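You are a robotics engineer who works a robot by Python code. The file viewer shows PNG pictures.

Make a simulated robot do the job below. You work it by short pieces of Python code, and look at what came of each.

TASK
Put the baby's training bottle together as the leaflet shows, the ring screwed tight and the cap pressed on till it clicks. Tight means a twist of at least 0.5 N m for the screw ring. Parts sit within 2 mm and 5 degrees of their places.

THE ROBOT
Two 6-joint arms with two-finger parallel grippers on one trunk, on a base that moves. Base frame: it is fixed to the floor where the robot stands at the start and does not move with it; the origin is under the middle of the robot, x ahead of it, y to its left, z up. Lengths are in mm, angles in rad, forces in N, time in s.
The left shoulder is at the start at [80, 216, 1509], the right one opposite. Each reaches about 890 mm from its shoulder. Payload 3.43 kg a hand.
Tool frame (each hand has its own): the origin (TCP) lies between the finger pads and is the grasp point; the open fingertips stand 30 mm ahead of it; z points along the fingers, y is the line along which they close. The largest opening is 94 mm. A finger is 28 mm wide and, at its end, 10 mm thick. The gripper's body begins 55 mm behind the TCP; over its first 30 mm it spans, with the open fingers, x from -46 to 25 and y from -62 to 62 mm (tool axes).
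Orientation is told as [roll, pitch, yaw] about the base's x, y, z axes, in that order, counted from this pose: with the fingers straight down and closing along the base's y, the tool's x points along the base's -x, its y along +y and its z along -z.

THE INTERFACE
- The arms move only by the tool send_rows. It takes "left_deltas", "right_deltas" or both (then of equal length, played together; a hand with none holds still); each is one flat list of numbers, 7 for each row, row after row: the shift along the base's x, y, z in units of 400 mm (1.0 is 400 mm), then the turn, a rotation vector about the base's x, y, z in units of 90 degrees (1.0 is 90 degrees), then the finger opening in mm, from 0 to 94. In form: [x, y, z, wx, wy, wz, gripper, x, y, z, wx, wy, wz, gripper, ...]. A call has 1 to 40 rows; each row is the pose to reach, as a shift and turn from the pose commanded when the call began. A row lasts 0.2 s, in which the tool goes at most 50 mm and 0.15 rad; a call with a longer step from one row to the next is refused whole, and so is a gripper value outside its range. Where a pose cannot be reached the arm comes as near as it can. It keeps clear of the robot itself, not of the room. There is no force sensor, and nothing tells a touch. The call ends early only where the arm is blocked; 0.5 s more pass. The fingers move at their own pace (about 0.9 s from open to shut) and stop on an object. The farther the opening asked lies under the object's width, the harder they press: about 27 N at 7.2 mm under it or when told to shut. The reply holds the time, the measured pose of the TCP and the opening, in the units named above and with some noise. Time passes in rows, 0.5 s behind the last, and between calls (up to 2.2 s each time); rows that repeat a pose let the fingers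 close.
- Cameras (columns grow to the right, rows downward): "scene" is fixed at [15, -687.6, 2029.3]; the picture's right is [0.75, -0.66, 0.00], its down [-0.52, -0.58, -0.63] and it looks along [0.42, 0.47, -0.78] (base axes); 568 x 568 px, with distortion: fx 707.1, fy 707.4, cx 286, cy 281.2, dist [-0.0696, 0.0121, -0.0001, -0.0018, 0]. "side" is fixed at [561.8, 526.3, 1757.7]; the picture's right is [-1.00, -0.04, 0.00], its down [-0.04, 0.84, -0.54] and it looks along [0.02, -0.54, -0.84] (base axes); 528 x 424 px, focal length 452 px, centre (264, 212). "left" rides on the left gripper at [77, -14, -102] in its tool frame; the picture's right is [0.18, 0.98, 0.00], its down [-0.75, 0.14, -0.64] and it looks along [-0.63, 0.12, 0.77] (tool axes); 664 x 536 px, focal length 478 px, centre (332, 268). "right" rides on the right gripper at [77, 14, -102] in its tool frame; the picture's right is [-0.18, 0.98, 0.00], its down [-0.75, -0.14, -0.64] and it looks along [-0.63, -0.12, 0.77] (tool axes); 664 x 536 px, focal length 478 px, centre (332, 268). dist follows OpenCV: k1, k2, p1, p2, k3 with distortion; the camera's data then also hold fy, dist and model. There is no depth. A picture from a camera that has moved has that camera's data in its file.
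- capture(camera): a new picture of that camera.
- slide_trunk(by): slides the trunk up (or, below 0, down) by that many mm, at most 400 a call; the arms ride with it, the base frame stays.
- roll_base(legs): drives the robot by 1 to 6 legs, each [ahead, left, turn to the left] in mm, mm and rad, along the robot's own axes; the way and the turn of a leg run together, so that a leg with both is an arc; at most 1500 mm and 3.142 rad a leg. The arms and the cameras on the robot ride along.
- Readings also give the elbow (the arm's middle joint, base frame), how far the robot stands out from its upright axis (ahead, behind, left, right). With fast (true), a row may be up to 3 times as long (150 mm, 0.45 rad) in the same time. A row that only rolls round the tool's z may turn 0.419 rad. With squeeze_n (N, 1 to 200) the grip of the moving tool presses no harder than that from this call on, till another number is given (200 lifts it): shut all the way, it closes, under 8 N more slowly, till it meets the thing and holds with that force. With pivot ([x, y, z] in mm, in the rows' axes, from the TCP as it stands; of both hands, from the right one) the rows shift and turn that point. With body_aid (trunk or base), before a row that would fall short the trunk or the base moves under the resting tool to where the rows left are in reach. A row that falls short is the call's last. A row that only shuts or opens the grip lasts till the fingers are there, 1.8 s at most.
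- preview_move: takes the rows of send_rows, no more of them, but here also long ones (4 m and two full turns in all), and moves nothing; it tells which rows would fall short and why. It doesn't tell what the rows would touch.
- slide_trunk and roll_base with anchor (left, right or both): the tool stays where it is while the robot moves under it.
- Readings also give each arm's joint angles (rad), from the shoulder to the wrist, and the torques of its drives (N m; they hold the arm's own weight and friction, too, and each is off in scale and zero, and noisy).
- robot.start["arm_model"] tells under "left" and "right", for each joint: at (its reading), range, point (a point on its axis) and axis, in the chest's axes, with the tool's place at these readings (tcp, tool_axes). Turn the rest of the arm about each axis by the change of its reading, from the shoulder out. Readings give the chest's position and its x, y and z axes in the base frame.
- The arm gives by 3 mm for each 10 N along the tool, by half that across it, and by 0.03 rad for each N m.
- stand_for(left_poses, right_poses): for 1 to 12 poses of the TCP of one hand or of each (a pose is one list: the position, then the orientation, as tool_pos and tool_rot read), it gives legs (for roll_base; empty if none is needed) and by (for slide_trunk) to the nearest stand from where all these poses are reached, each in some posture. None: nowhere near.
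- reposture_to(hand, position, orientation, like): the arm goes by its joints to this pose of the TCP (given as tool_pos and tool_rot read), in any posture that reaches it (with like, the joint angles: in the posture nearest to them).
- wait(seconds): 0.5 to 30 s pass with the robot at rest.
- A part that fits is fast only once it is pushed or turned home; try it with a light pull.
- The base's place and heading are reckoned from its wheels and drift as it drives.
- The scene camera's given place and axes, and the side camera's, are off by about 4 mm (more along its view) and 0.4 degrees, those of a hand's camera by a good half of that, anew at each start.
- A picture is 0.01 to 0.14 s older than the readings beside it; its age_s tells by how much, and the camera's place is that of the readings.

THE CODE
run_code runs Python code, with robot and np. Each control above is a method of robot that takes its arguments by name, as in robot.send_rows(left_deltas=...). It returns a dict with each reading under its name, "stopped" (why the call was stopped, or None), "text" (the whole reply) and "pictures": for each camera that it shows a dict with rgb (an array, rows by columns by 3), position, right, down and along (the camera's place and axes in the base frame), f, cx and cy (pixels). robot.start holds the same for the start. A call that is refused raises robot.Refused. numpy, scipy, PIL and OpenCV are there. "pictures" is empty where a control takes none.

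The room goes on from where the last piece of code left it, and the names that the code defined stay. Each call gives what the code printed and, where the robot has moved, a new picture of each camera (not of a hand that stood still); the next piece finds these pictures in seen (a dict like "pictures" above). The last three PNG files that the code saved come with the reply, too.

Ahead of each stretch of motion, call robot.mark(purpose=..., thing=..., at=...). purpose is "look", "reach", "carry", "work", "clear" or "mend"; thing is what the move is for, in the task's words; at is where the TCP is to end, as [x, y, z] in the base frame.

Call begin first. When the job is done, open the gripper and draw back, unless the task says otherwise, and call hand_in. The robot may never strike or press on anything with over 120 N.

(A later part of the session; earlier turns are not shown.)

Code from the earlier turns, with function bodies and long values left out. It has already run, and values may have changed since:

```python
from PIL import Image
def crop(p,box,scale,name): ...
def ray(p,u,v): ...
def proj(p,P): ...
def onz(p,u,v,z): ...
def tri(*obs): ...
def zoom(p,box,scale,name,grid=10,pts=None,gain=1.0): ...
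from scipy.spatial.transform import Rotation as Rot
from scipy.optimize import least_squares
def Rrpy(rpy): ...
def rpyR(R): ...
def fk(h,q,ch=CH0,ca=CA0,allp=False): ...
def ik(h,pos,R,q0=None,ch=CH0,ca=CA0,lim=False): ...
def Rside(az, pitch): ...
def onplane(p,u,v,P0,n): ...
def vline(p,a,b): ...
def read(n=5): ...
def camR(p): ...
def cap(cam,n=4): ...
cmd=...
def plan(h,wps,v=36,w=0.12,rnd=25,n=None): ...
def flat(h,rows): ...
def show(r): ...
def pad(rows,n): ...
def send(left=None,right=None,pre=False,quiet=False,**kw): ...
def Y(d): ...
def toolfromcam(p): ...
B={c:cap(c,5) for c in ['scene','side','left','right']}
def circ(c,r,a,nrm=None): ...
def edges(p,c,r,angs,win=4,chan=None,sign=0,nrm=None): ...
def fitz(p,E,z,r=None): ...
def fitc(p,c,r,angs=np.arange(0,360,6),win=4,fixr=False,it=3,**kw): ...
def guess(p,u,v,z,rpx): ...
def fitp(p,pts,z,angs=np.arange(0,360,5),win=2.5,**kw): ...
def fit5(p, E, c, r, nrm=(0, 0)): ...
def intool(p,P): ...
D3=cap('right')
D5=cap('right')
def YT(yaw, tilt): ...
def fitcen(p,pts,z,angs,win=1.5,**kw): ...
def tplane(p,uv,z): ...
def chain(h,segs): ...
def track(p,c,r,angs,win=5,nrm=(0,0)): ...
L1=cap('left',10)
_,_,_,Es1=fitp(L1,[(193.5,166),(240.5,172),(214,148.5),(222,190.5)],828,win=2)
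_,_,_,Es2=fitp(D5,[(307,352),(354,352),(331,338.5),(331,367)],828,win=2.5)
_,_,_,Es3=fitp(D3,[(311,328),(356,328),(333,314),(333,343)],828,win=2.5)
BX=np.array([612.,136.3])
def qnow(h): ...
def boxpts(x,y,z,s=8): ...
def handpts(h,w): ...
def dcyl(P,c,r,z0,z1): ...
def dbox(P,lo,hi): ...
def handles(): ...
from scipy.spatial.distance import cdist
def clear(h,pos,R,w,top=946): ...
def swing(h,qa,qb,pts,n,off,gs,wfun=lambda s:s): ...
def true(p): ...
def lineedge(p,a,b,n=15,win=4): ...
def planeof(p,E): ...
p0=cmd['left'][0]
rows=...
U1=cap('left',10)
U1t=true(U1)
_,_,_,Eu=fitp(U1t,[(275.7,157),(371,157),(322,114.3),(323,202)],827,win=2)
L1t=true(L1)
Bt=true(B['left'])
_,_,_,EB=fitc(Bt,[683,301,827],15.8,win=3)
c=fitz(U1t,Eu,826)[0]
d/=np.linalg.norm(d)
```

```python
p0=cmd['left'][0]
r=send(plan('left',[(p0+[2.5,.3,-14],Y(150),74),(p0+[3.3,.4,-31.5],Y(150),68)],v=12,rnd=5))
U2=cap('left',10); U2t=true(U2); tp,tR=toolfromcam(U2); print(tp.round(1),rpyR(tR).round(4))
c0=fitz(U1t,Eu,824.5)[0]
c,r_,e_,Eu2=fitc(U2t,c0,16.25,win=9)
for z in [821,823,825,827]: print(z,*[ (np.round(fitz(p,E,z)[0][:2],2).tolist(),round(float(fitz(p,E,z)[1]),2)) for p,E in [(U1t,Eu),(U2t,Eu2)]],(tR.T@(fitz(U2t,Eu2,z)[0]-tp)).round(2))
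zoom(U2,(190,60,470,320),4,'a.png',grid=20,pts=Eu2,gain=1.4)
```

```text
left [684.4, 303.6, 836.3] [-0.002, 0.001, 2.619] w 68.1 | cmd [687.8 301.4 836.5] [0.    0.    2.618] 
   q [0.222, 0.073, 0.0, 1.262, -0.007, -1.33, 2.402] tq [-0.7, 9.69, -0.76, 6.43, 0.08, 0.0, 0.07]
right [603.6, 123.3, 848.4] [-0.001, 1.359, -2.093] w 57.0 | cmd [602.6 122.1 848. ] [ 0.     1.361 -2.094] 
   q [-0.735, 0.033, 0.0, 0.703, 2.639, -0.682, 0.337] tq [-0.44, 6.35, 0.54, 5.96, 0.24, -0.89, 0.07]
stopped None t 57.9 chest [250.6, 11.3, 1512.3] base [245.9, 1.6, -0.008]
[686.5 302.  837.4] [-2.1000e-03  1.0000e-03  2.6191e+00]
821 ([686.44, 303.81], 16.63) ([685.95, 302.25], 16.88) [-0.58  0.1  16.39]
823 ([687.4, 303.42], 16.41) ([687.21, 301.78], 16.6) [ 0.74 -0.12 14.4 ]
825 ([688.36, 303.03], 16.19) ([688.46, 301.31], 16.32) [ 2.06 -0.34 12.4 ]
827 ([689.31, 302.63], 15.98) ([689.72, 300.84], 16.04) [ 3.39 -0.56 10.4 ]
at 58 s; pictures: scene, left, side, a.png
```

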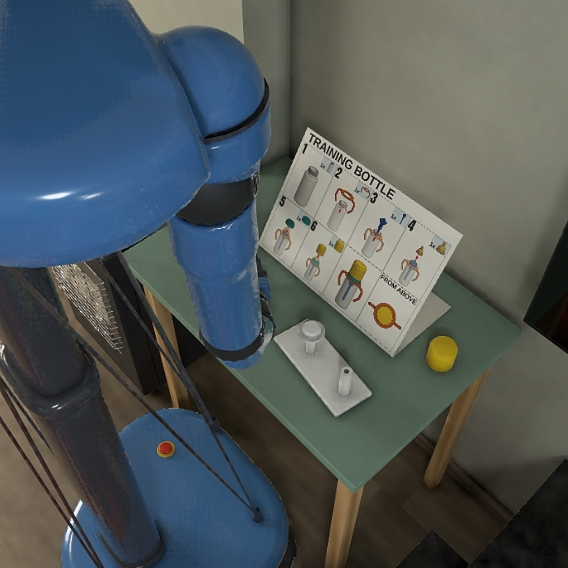

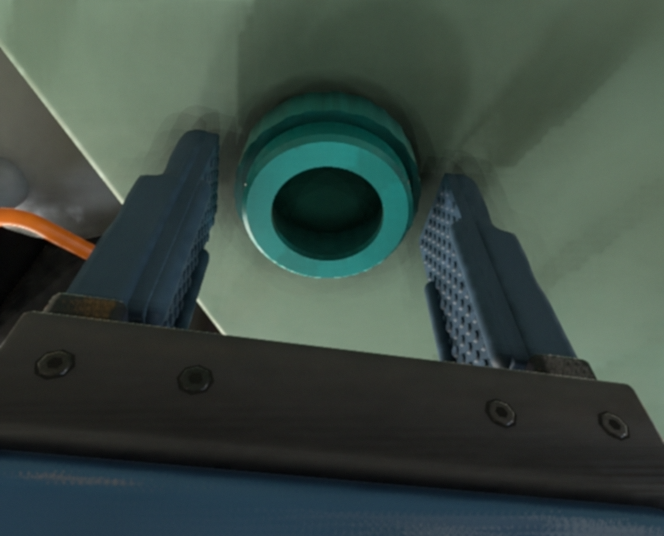

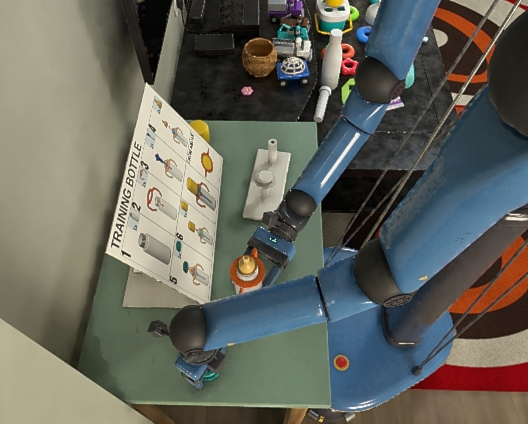

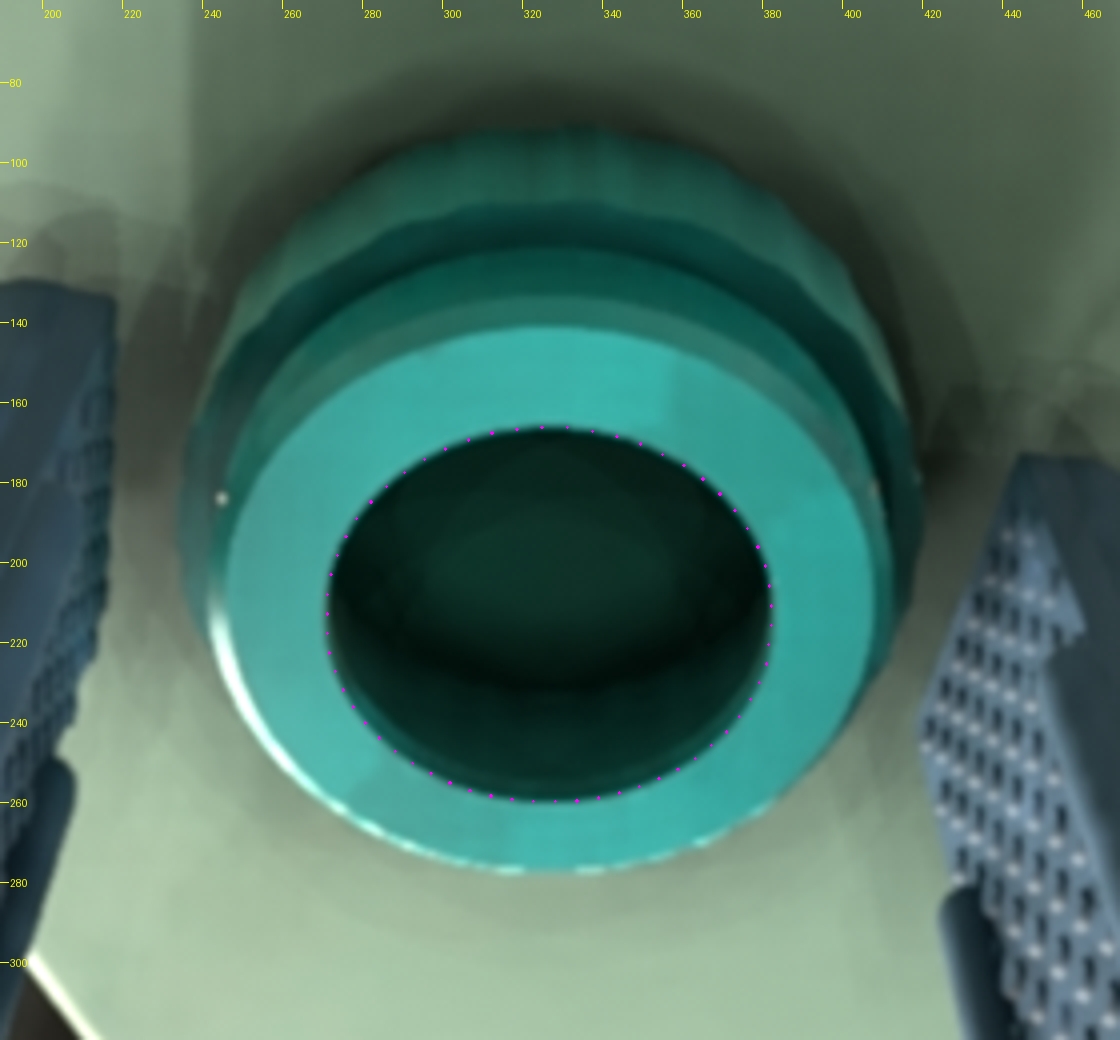

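```python
p0=cmd['left'][0]+[1.5,-.8,-2]
r=send([(p0,Y(150),g) for g in (64,60,56,44,44)])
U3=cap('left',10); U3t=true(U3); tp,tR=toolfromcam(U3); print(tp.round(1),rpyR(tR).round(4))
c,r_,e_,Eu3=fitc(U3t,tp+tR@[0.5,0,10.3],16.3,win=7)
for rr in (16.1,16.3,16.5): cc,nn,ee=fit5(U3t,Eu3,c,rr); print(rr,cc.round(2),np.degrees(nn).round(2),round(ee,3),(tR.T@(cc-tp)).round(2))
zoom(U3,(190,60,470,320),4,'a.png',grid=20,pts=Eu3,gain=1.4)
```

```text
left [688.2, 303.0, 834.2] [0.002, -0.003, 2.621] w 55.3 | cmd [689.3 300.6 834.5] [0.    0.    2.618] 
   q [0.22, 0.087, 0.0, 1.239, -0.003, -1.325, 2.403] tq [-0.37, 9.95, -0.62, 6.52, 0.09, 0.04, 0.05]
right [603.5, 123.3, 848.4] [0.001, 1.359, -2.091] w 57.0 | cmd [602.6 122.1 848. ] [ 0.     1.361 -2.094] 
   q [-0.735, 0.033, 0.0, 0.703, 2.639, -0.682, 0.337] tq [-0.78, 7.02, 0.5, 5.69, 0.45, -0.95, 0.02]
stopped None t 59.7 chest [250.6, 11.3, 1512.3] base [245.9, 1.6, -0.008]
[688.1 303.1 834.9] [ 3.7000e-03 -5.0000e-04  2.6187e+00]
16.1 [688.53 303.14 826.24] [-0.05  0.14] 0.02 [ 0.39 -0.28  8.65]
16.3 [687.6  303.48 824.84] [-0.05  0.14] 0.02 [-0.59 -0.12 10.05]
16.5 [686.66 303.83 823.44] [-0.05  0.14] 0.02 [-1.57  0.04 11.45]
at 60 s; pictures: scene, left, side, a.png
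```

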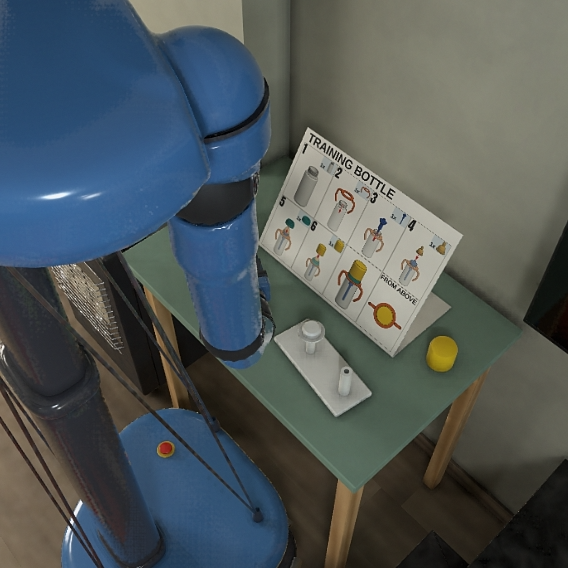

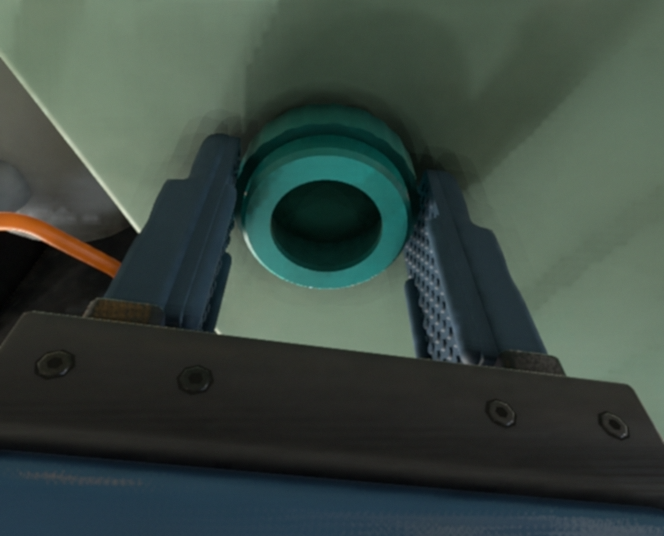

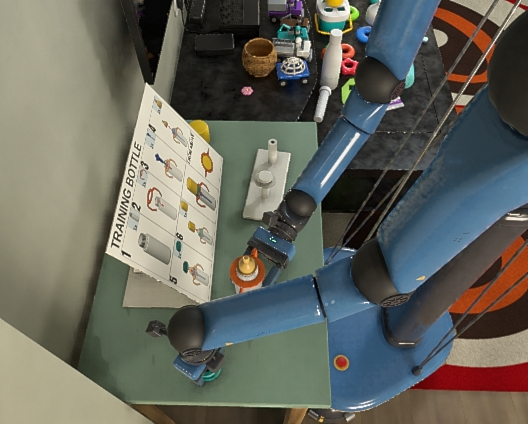

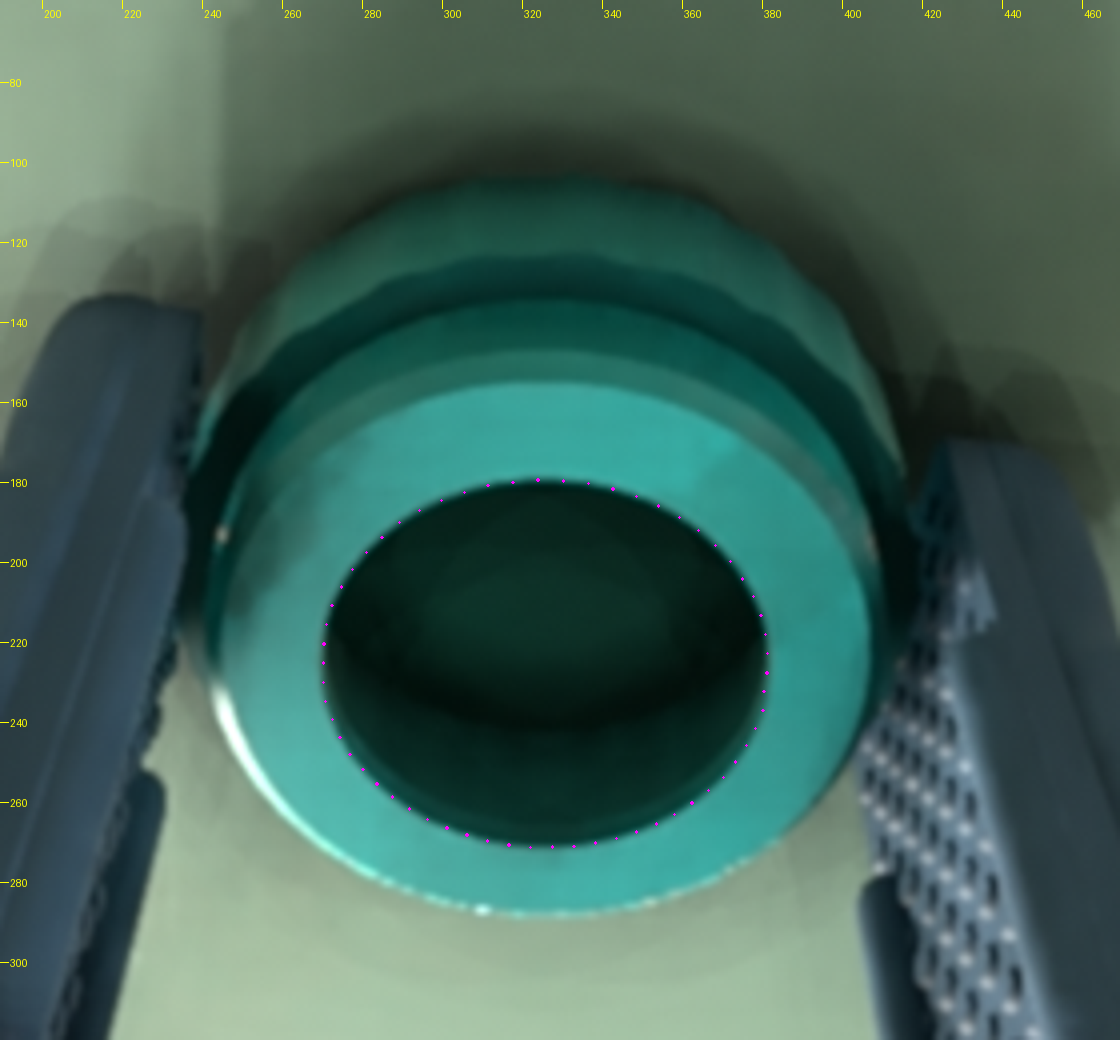

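```python
p0=cmd['left'][0]; Rs=Y(150); PS=np.array([613.2,135.,984])
rows=plan('left',[(p0+[-2,0,40],Rs,44),([660,255,965],Rs,44),(PS+[10,32,40],Rs,44),(PS+[0,0,38],Rs,44),(PS,Rs,44)],v=24,rnd=11)
for P,R,g in rows:
    c=clear('left',P,R,55,top=975); rb2=circ(P-[0,0,34.3],28,np.arange(0,360,10)); print(P.round(),sorted(c.items(),key=lambda t:t[1])[:2],'ring-nipple',round(dcyl(rb2,BX,6.3,950,974)),'ring-handle',round(cdist(rb2,handles()).min()-4))
r=send(rows,pre=True)
```

```text
[689. 301. 842.] [('table', 9), ('leaf', 58)] ring-nipple 205 ring-handle 115
[688. 301. 863.] [('table', 29), ('leaf', 58)] ring-nipple 191 ring-handle 104
[684. 296. 884.] [('table', 50), ('leaf', 57)] ring-nipple 173 ring-handle 91
[679. 286. 904.] [('leaf', 56), ('handle', 59)] ring-nipple 153 ring-handle 76
[673. 276. 923.] [('handle', 49), ('leaf', 60)] ring-nipple 133 ring-handle 64
[667. 266. 943.] [('handle', 45), ('top', 60)] ring-nipple 115 ring-handle 54
[661. 256. 962.] [('handle', 42), ('collar', 56)] ring-nipple 97 ring-handle 47
[654. 240. 975.] [('handle', 38), ('top', 44)] ring-nipple 78 ring-handle 41
[646. 222. 987.] [('top', 25), ('handle', 43)] ring-nipple 58 ring-handle 41
[639. 204. 999.] [('top', 13), ('collar', 52)] ring-nipple 39 ring-handle 49
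[ 631.  186. 1011.] [('top', 6), ('collar', 64)] ring-nipple 20 ring-handle 61
[ 624.  168. 1022.] [('top', 17), ('collar', 75)] ring-nipple 13 ring-handle 73
[ 617.  147. 1023.] [('top', 18), ('collar', 76)] ring-nipple 17 ring-handle 73
[ 613.  135. 1012.] [('top', 9), ('collar', 65)] ring-nipple 20 ring-handle 62
[613. 135. 992.] [('top', 5), ('collar', 45)] ring-nipple 20 ring-handle 42
[613. 135. 984.] [('top', 5), ('collar', 37)] ring-nipple 20 ring-handle 34
16 rows: every row is in reach
at 60 s; pictures: scene, side
```

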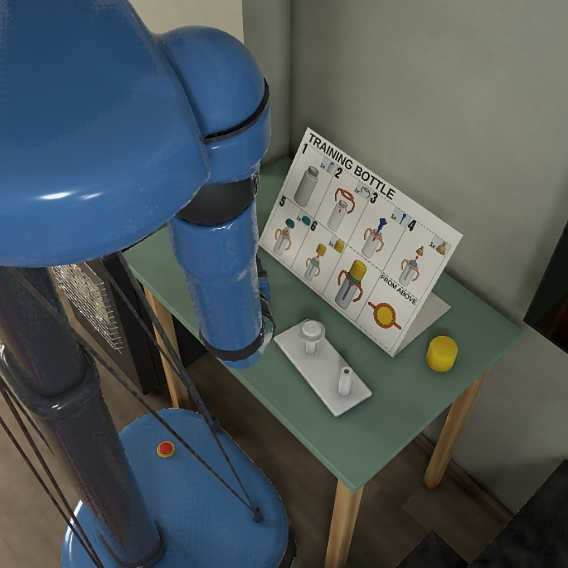

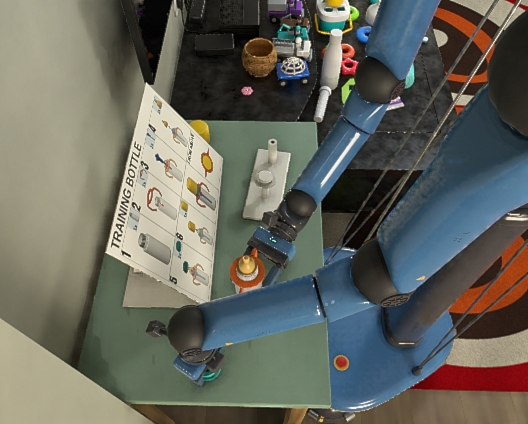

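```python
rows=chain('left',[([(p0+[-2,0,40],Rs,44),([660,255,975],Rs,44),(PS+[14,42,41],Rs,44),(PS+[0,0,38],Rs,44)],dict(v=27,rnd=12)),([(PS,Rs,44)],dict(v=18))])
robot.mark(purpose='carry',thing='screw ring',at=[613,135,952])
r=send(rows)
U4=cap('left',10); U4t=true(U4); tp,tR=toolfromcam(U4); print(tp.round(1),rpyR(tR).round(4))
zoom(U4,(190,0,470,300),4,'a.png',grid=20,gain=1.2)
```

```text
left [613.2, 135.4, 981.7] [-0.001, 0.0, 2.618] w 55.3 | cmd [613.2 135.  984. ] [0.    0.    2.618] 
   q [-0.298, -0.161, 0.0, 1.976, -0.007, -1.813, 2.918] tq [-0.59, 4.97, -0.67, 7.13, 0.07, 0.11, 0.02]
right [603.5, 123.3, 848.4] [0.001, 1.359, -2.093] w 57.0 | cmd [602.6 122.1 848. ] [ 0.     1.361 -2.094] 
   q [-0.735, 0.033, 0.0, 0.703, 2.639, -0.682, 0.337] tq [-0.58, 6.94, 0.46, 5.8, 0.43, -0.91, 0.08]
stopped None t 63.4 chest [250.6, 11.3, 1512.3] base [245.9, 1.6, -0.008]
[613.5 136.2 983.4] [1.000e-04 1.700e-03 2.618e+00]
at 63 s; pictures: scene, left, side, a.png
```

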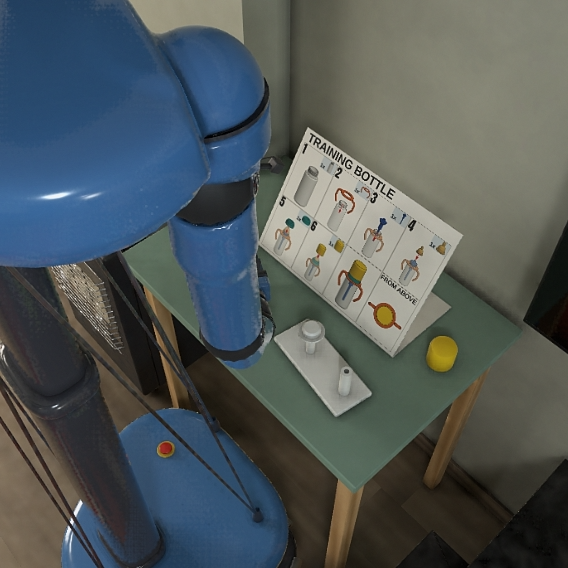

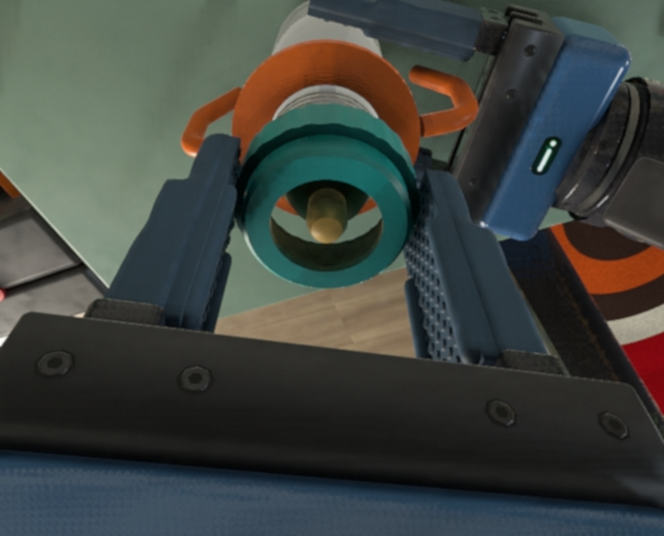

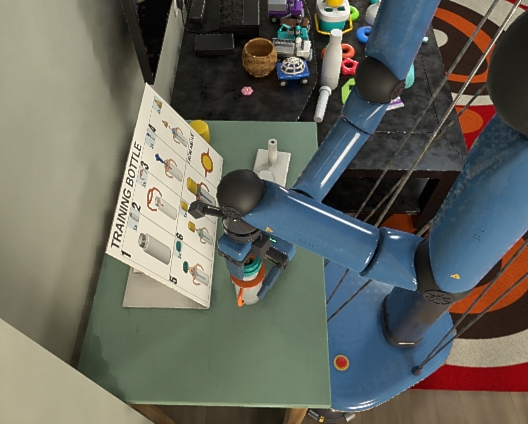

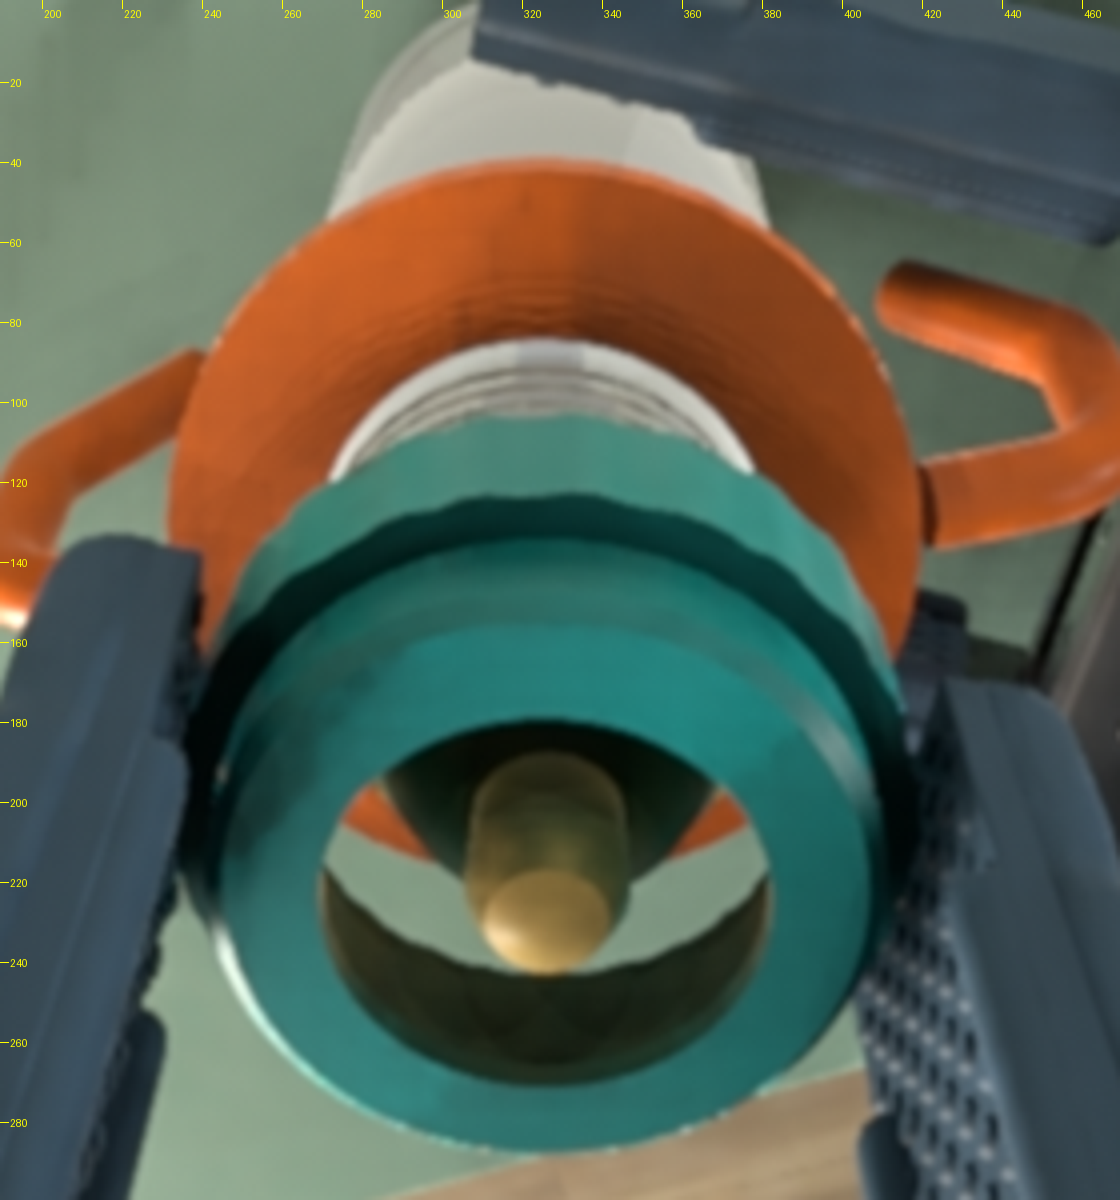

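```python
def fitaxis(p,sets,c,nrm=(0,0),fixn=False):
    # sets: (edge pixels, radius, height along the axis)
    o=np.array(p['position']); Ds=[np.array([ray(p,u,v)[1] for u,v in E]) for E,_,_ in sets]
    def f(x):
        n=Rot.from_rotvec([*(nrm if fixn else x[3:5]),0]).apply([0,0,1]); out=[]
        for Dd,(E,r,dz) in zip(Ds,sets):
            cc=x[:3]+n*dz; t=((cc-o)@n)/(Dd@n); out.append(np.linalg.norm(o+Dd*t[:,None]-cc,axis=1)-r)
        return np.concatenate(out)
    s=least_squares(f,np.r_[c,nrm],loss='cauchy',f_scale=.15,x_scale=[1,1,1,.01,.01])
    return s.x[:3],s.x[3:],np.median(np.abs(s.fun))
def handlefit(p,c,near,far=(),win=5):
    c=np.array(c,float); nrm=(0,0)
    for w in (win,2.5,2):
        sets=[(edges(p,c-[0,0,3.1],36.25,near,w,chan=(-1,1,.5),sign=1,nrm=nrm),36.25,-3.1)]
        if len(far): 
            Ef=edges(p,c,36.25,far,w,chan=(-1,1,.5),sign=1,nrm=nrm)
            if len(Ef): sets.append((Ef,36.25,0))
        c,nrm,e=fitaxis(p,sets,c,nrm,fixn=(w==win))
    return c,nrm,e,np.vstack([s[0] for s in sets])
hc,hn,ee,Eh=handlefit(U4t,[612,136.3,915.3],np.r_[np.arange(-85,52,3)],np.r_[np.arange(124,136,2),np.arange(186,198,2),np.arange(228,240,2)]); print('handle',hc.round(2),np.degrees(hn).round(2),ee)
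c,r_,e_,Eu=fitc(U4t,tp+tR@[-.6,-.1,10],16.3,angs=np.r_[np.arange(-65,25,4),np.arange(80,240,4)],win=2)
cc,nn,ee=fit5(U4t,Eu,c,16.3); print('ring',cc.round(2),np.degrees(nn).round(2),(tR.T@(cc-tp)).round(2))
print('nipple top',onz(U4t,326.3,230,hc[2]+58.6))
zoom(U4,(190,0,470,300),4,'a.png',grid=20,gain=1.2,pts=np.vstack([Eh,Eu]))
```

```text
handle [612.63 137.34 913.76] [0.45 0.25] 0.0274300277182995
ring [613.31 136.46 973.72] [-0.09 -0.39] [-0.28 -0.17  9.65]
nipple top [611.97657062 136.83543323 972.35533831]
at 63 s; pictures: a.png
```

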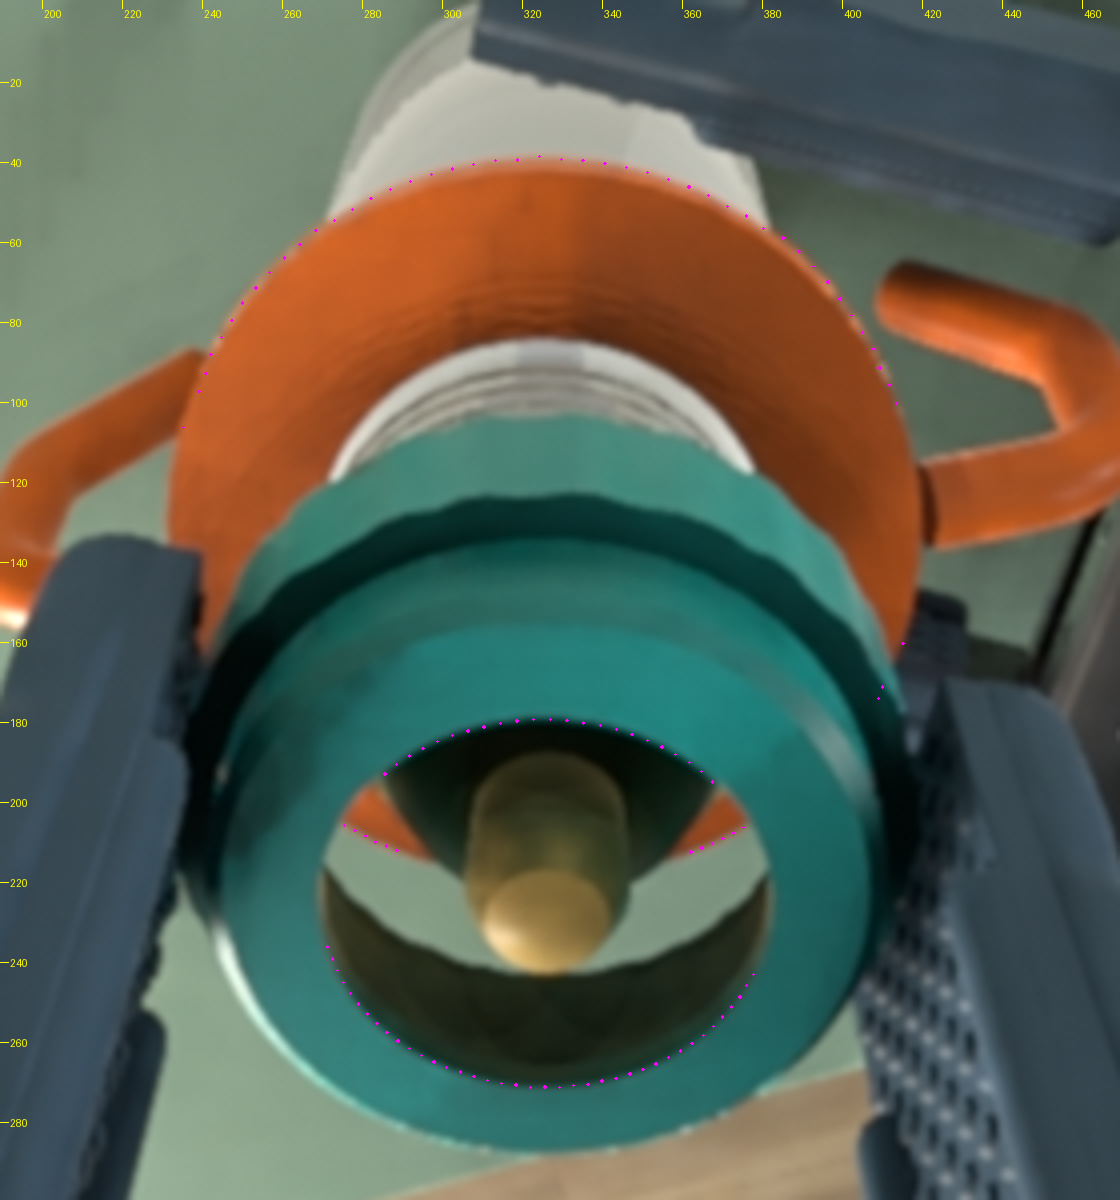

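```python
p0=cmd['left'][0]
r=send(plan('left',[(p0+[-.5,.5,-6],Rs,44),(p0+[-.5,.5,-23],Rs,44)],v=7,rnd=2))
def look(hc,near=np.arange(-85,52,3),far=(),win=7,name='a.png'):
    U=cap('left',8); Ut=true(U); tp,tR=toolfromcam(U)
    hc,hn,ee,Eh=handlefit(Ut,hc,near,far,win); print('tcp',tp.round(1),'handle',hc.round(2),np.degrees(hn).round(2),round(ee,3))
    yaw=np.degrees(rpyR(tR)[2])
    c,r_,e_,Eu=fitc(Ut,tp+tR@[-.6,-.1,10],16.3,angs=np.r_[np.arange(0,360,5)],win=3)
    cc,nn,ee=fit5(Ut,Eu,c,16.3); print('ring',cc.round(2),np.degrees(nn).round(2),round(ee,3),'tool',(tR.T@(cc-tp)).round(2),'ring-handle',(cc-hc).round(2))
    zoom(U,(190,20,470,320),4,name,grid=20,gain=1.2,pts=np.vstack([Eh,Eu]))
    return U,hc
U5,hc=look(hc)
```

```text
left [612.0, 137.3, 960.3] [-0.001, 0.001, 2.618] w 55.3 | cmd [612.7 135.5 961. ] [0.    0.    2.618] 
   q [-0.298, -0.168, 0.0, 1.915, -0.007, -1.744, 2.918] tq [-0.72, 5.13, -0.57, 6.92, 0.1, 0.11, 0.05]
right [603.5, 123.2, 848.4] [-0.001, 1.359, -2.093] w 57.0 | cmd [602.6 122.1 848. ] [ 0.     1.361 -2.094] 
   q [-0.735, 0.033, 0.0, 0.702, 2.639, -0.684, 0.337] tq [-1.17, 6.75, 0.04, 6.24, 0.21, -0.66, 0.1]
stopped None t 64.7 chest [250.5, 11.2, 1512.3] base [245.9, 1.6, -0.008]
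tcp [611.5 137.7 961.6] handle [610.24 138.75 908.16] [-3.52 -6.23] 0.025
ring [611.21 138.   951.67] [0.41 0.29] 0.043 tool [-0.43 -0.12  9.97] ring-handle [ 0.97 -0.75 43.51]
at 65 s; pictures: scene, left, side, a.png
```

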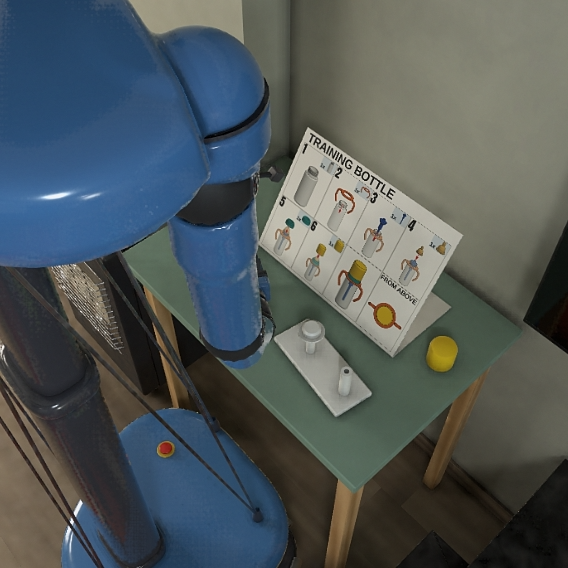

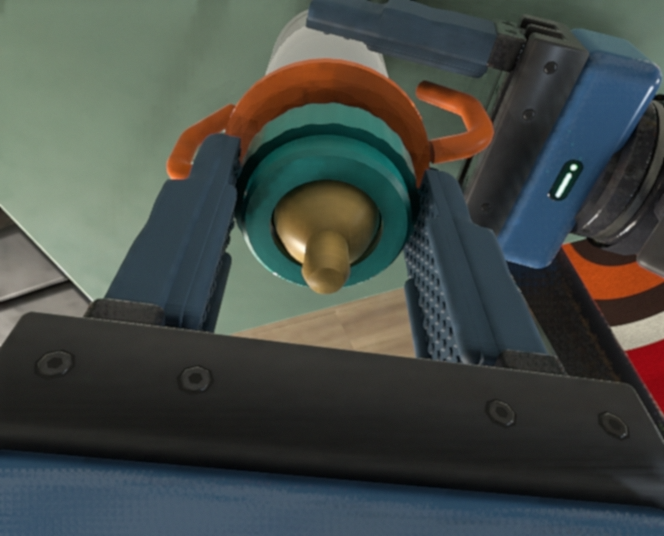

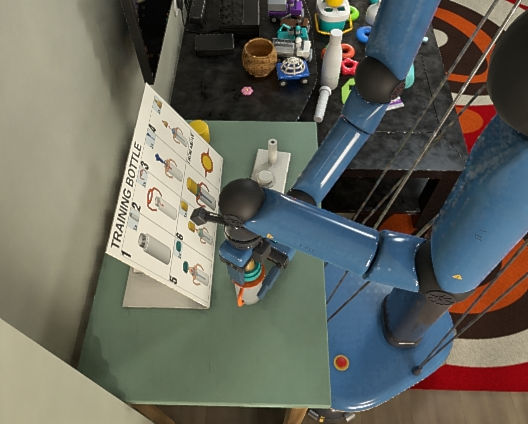

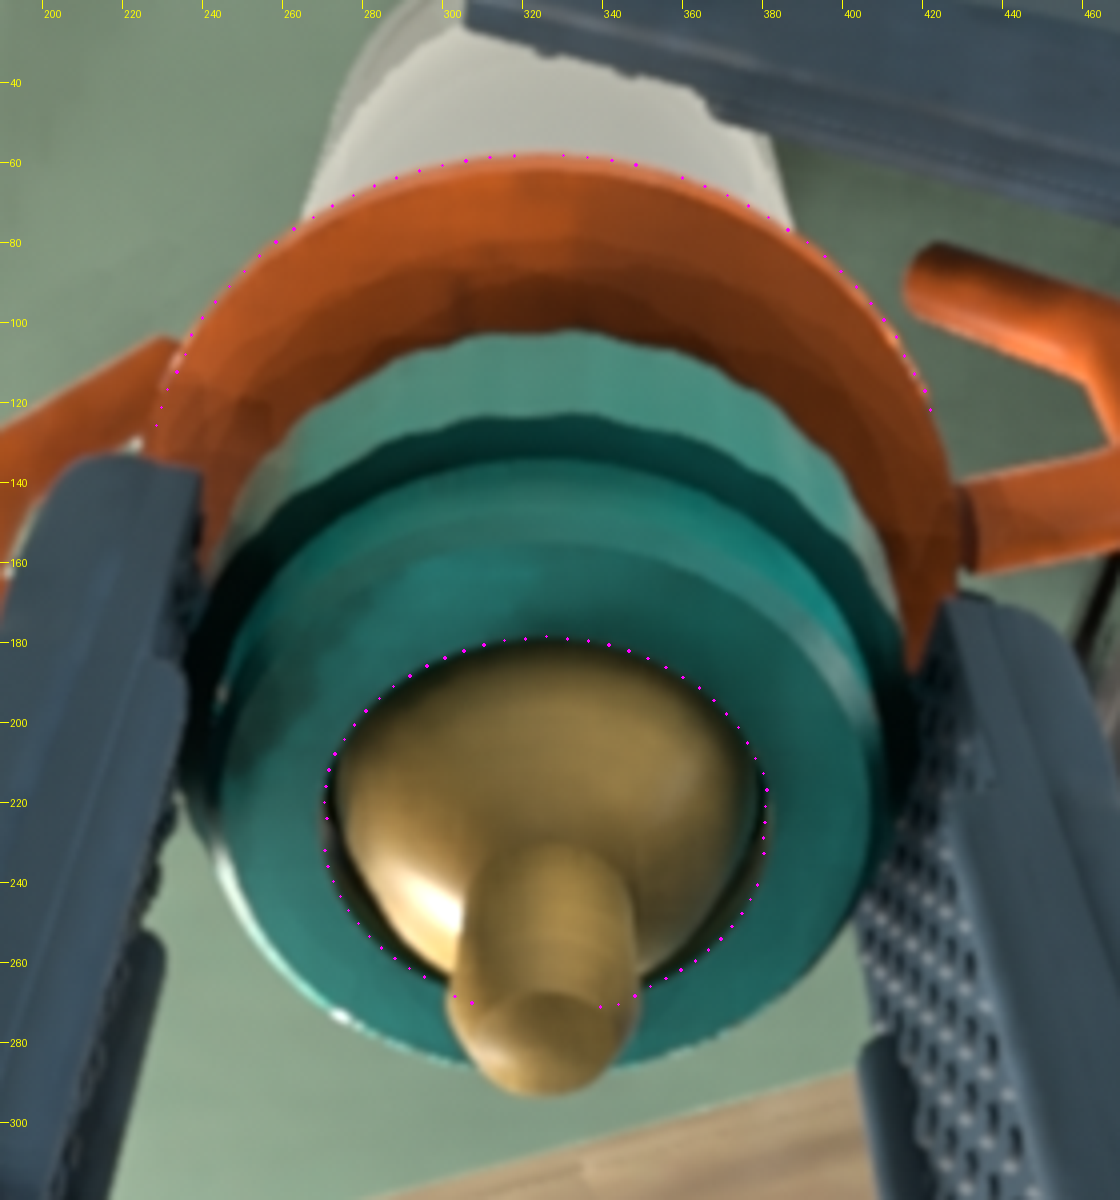

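```python
def handlefit(p,c,near,far=(),win=5):
    c=np.array(c,float); nrm=np.radians([.3,.4])
    for w in (win,2.5,2):
        sets=[(edges(p,c-[0,0,3.1],36.25,near,w,chan=(-1,1,.5),sign=1,nrm=nrm),36.25,-3.1)]
        c,_,e=fitaxis(p,sets,c,nrm,fixn=True)
    return c,nrm,e,np.vstack([s[0] for s in sets])
hc=handlefit(true(U5),[612,137.5,914],np.arange(-85,52,3))[0]; print('before',hc.round(2))
p0=cmd['left'][0]
r=send(plan('left',[(p0+[0,0,-8.5],Rs,44)],v=4))
U6,hc=look(hc)
```

```text
before [611.09 138.55 915.08]
left [611.5, 137.9, 956.0] [-0.003, 0.002, 2.619] w 55.3 | cmd [612.7 135.5 952.5] [0.    0.    2.618] 
   q [-0.3, -0.169, 0.0, 1.897, -0.009, -1.726, 2.918] tq [-0.8, 3.74, -0.27, 4.55, 0.81, -0.02, 0.0]
right [601.4, 122.5, 848.2] [-0.003, 1.359, -2.097] w 57.0 | cmd [602.6 122.1 848. ] [ 0.     1.361 -2.094] 
   q [-0.735, 0.033, 0.0, 0.703, 2.637, -0.681, 0.339] tq [-0.56, 7.51, 0.01, 5.59, 0.42, -1.11, -0.04]
stopped None t 65.8 chest [248.6, 10.6, 1512.3] base [245.8, 1.5, -0.008]
tcp [612.2 136.8 955.5] handle [611.11 137.09 913.54] [0.3 0.4] 0.054
ring [612.23 136.72 946.17] [-1.24  1.14] 0.077 tool [0.01 0.07 9.29] ring-handle [ 1.12 -0.37 32.63]
at 66 s; pictures: scene, left, side, a.png
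```

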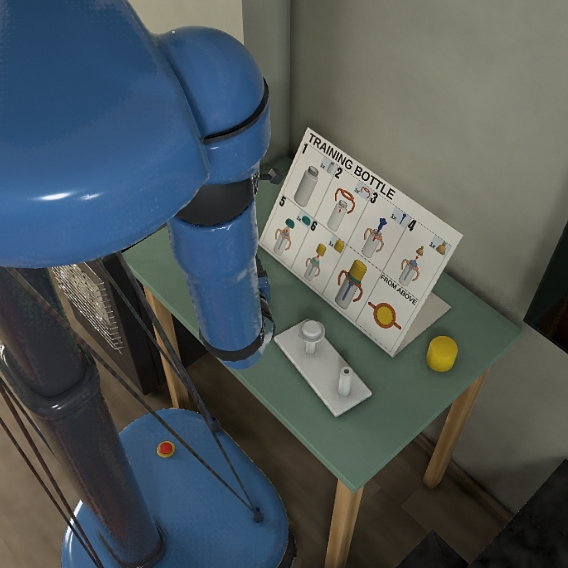

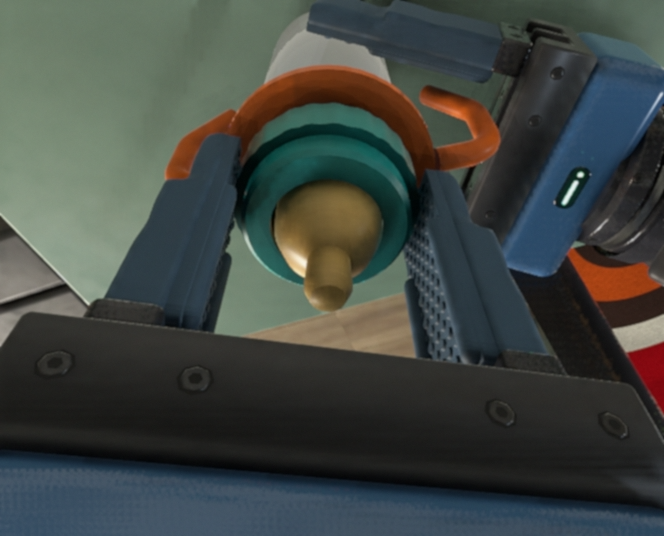

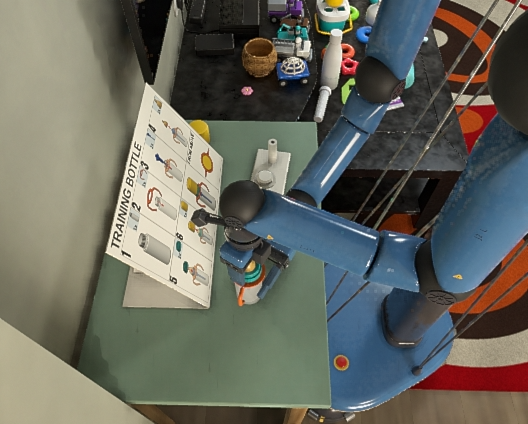

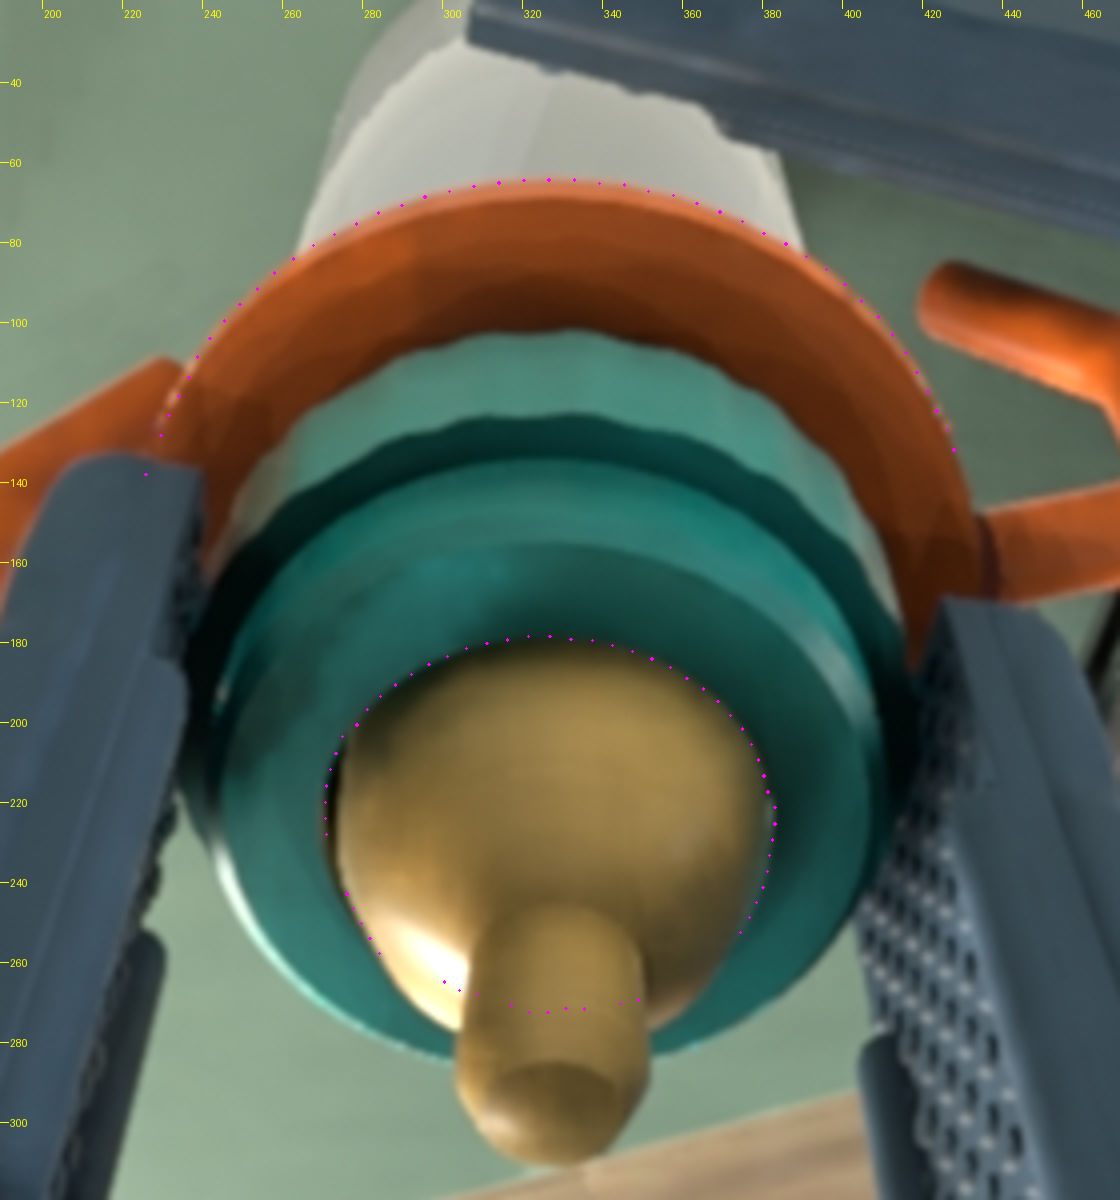

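```python
def turn(y0,y1,step=14,dz=0,grip=44,dxy=(0,0)):
    p0=cmd['left'][0]; L=abs(y1-y0)/step; n=int(np.ceil(L+1)); t=np.arange(1,n+1)/n; a=min(.5,1./n)
    u=np.where(t<a,t*t/(2*a),np.where(t>1-a,1-a-(1-t)**2/(2*a),t-a/2))/(1-a)
    return [(p0+np.array([*dxy,dz])*s,Y(y0+(y1-y0)*s),grip) for s in u]
robot.mark(purpose='work',thing='screw ring',at=[612,136,949])
r=send(turn(150,30,step=14))
U7=cap('left',8); H8=cap('right')
zoom(U7,(190,20,470,320),4,'a.png',grid=20,gain=1.2)
```

```text
left [611.0, 138.4, 953.3] [0.006, 0.002, 0.528] w 55.3 | cmd [612.7 135.5 952.5] [0.    0.    0.524] 
   q [-0.3, -0.166, 0.0, 1.89, -0.009, -1.728, 0.827] tq [-0.76, 4.46, -0.41, 4.79, 0.42, 0.64, -0.07]
right [601.8, 122.4, 848.2] [-0.018, 1.356, -2.111] w 57.0 | cmd [602.6 122.1 848. ] [ 0.     1.361 -2.094] 
   q [-0.735, 0.031, 0.0, 0.707, 2.639, -0.679, 0.342] tq [-1.9, 5.87, 0.51, 5.7, 0.08, -1.28, -0.11]
stopped None t 68.2 chest [248.6, 10.7, 1512.2] base [245.8, 1.6, -0.008]
at 68 s; pictures: scene, left, side, a.png
```

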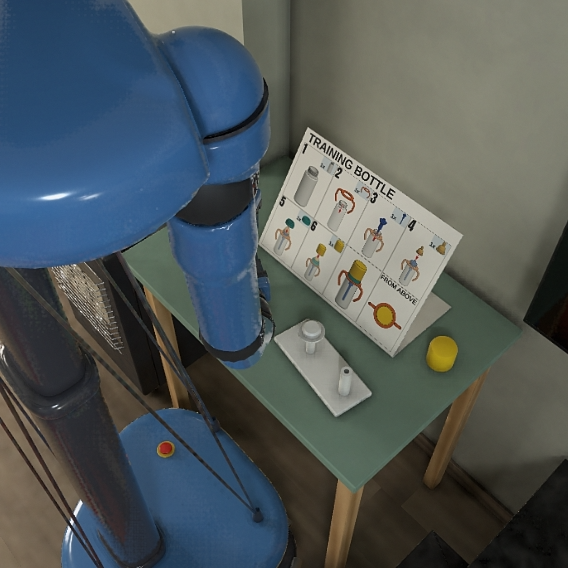

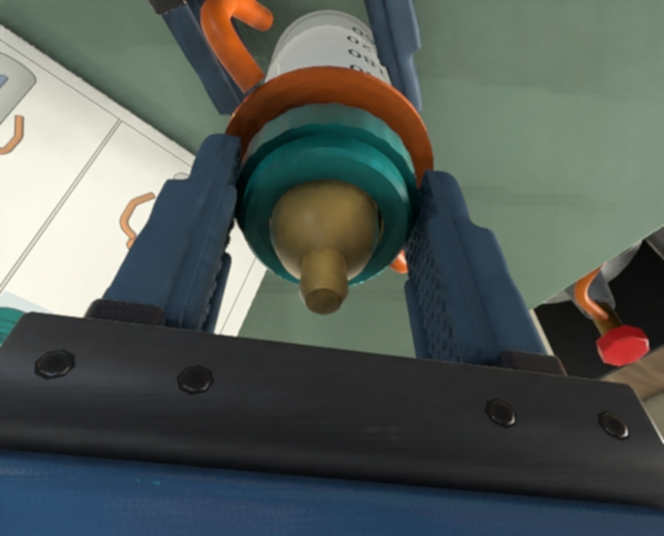

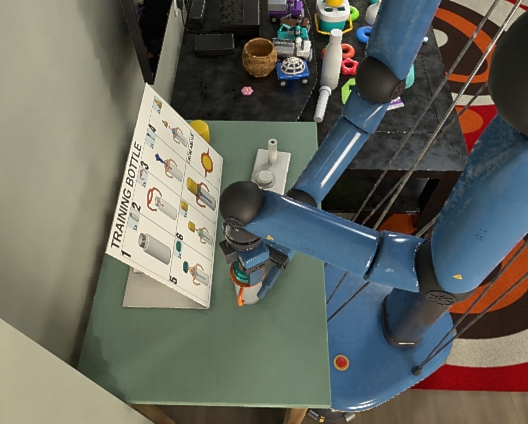

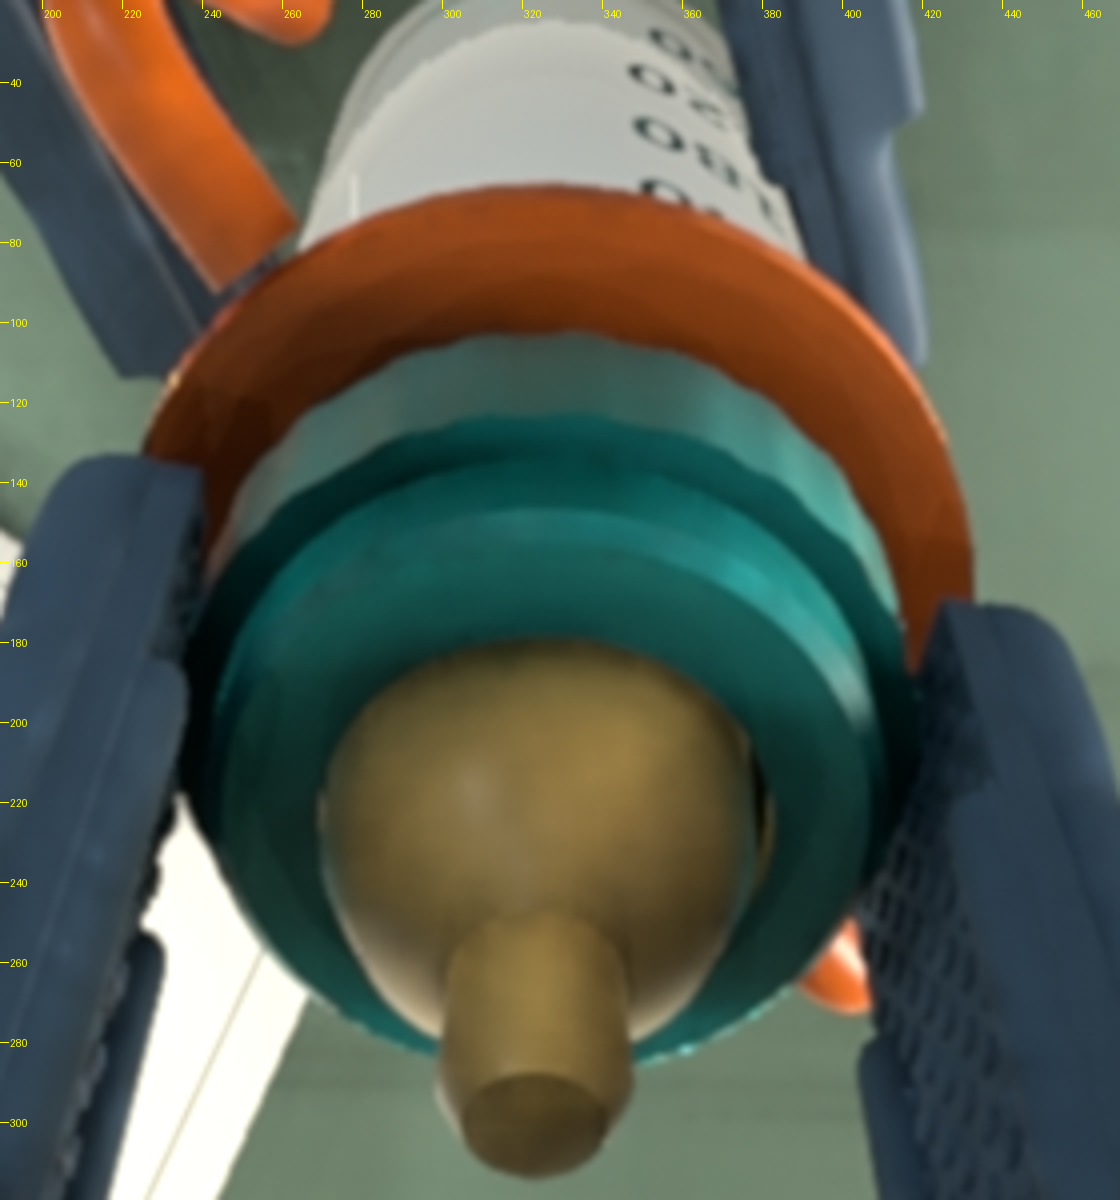

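```python
try:
    r=send(turn(30,-182,step=15,dz=-2.2))
except robot.Refused as ex:
    print('refused',ex)
    r=send(turn(30,-182,step=8.3,dz=-2.2))
U8=cap('left',8); H9=cap('right')
zoom(U8,(190,20,470,340),3.7,'a.png',grid=20,gain=1.2)
Image.fromarray(H9['rgb'].astype(np.uint8)).save('b.png')
```

```text
left [611.5, 137.0, 953.1] [-0.002, 0.001, 3.11] w 55.3 | cmd [612.7 135.5 950.3] [0.    0.    3.107] 
   q [-0.3, -0.169, 0.0, 1.887, -0.009, -1.714, -2.871] tq [-0.4, 3.96, -0.47, 5.04, 0.66, -0.15, -0.02]
right [601.7, 121.0, 849.1] [-0.001, 1.362, -2.094] w 57.0 | cmd [602.6 122.1 848. ] [ 0.     1.361 -2.094] 
   q [-0.735, 0.031, 0.0, 0.705, 2.641, -0.686, 0.335] tq [-0.65, 8.14, 0.48, 6.58, 0.52, -1.49, -0.14]
stopped None t 71.7 chest [249.1, 10.8, 1512.2] base [245.8, 1.6, -0.008]
at 72 s; pictures: scene, left, side, a.png, b.png
```

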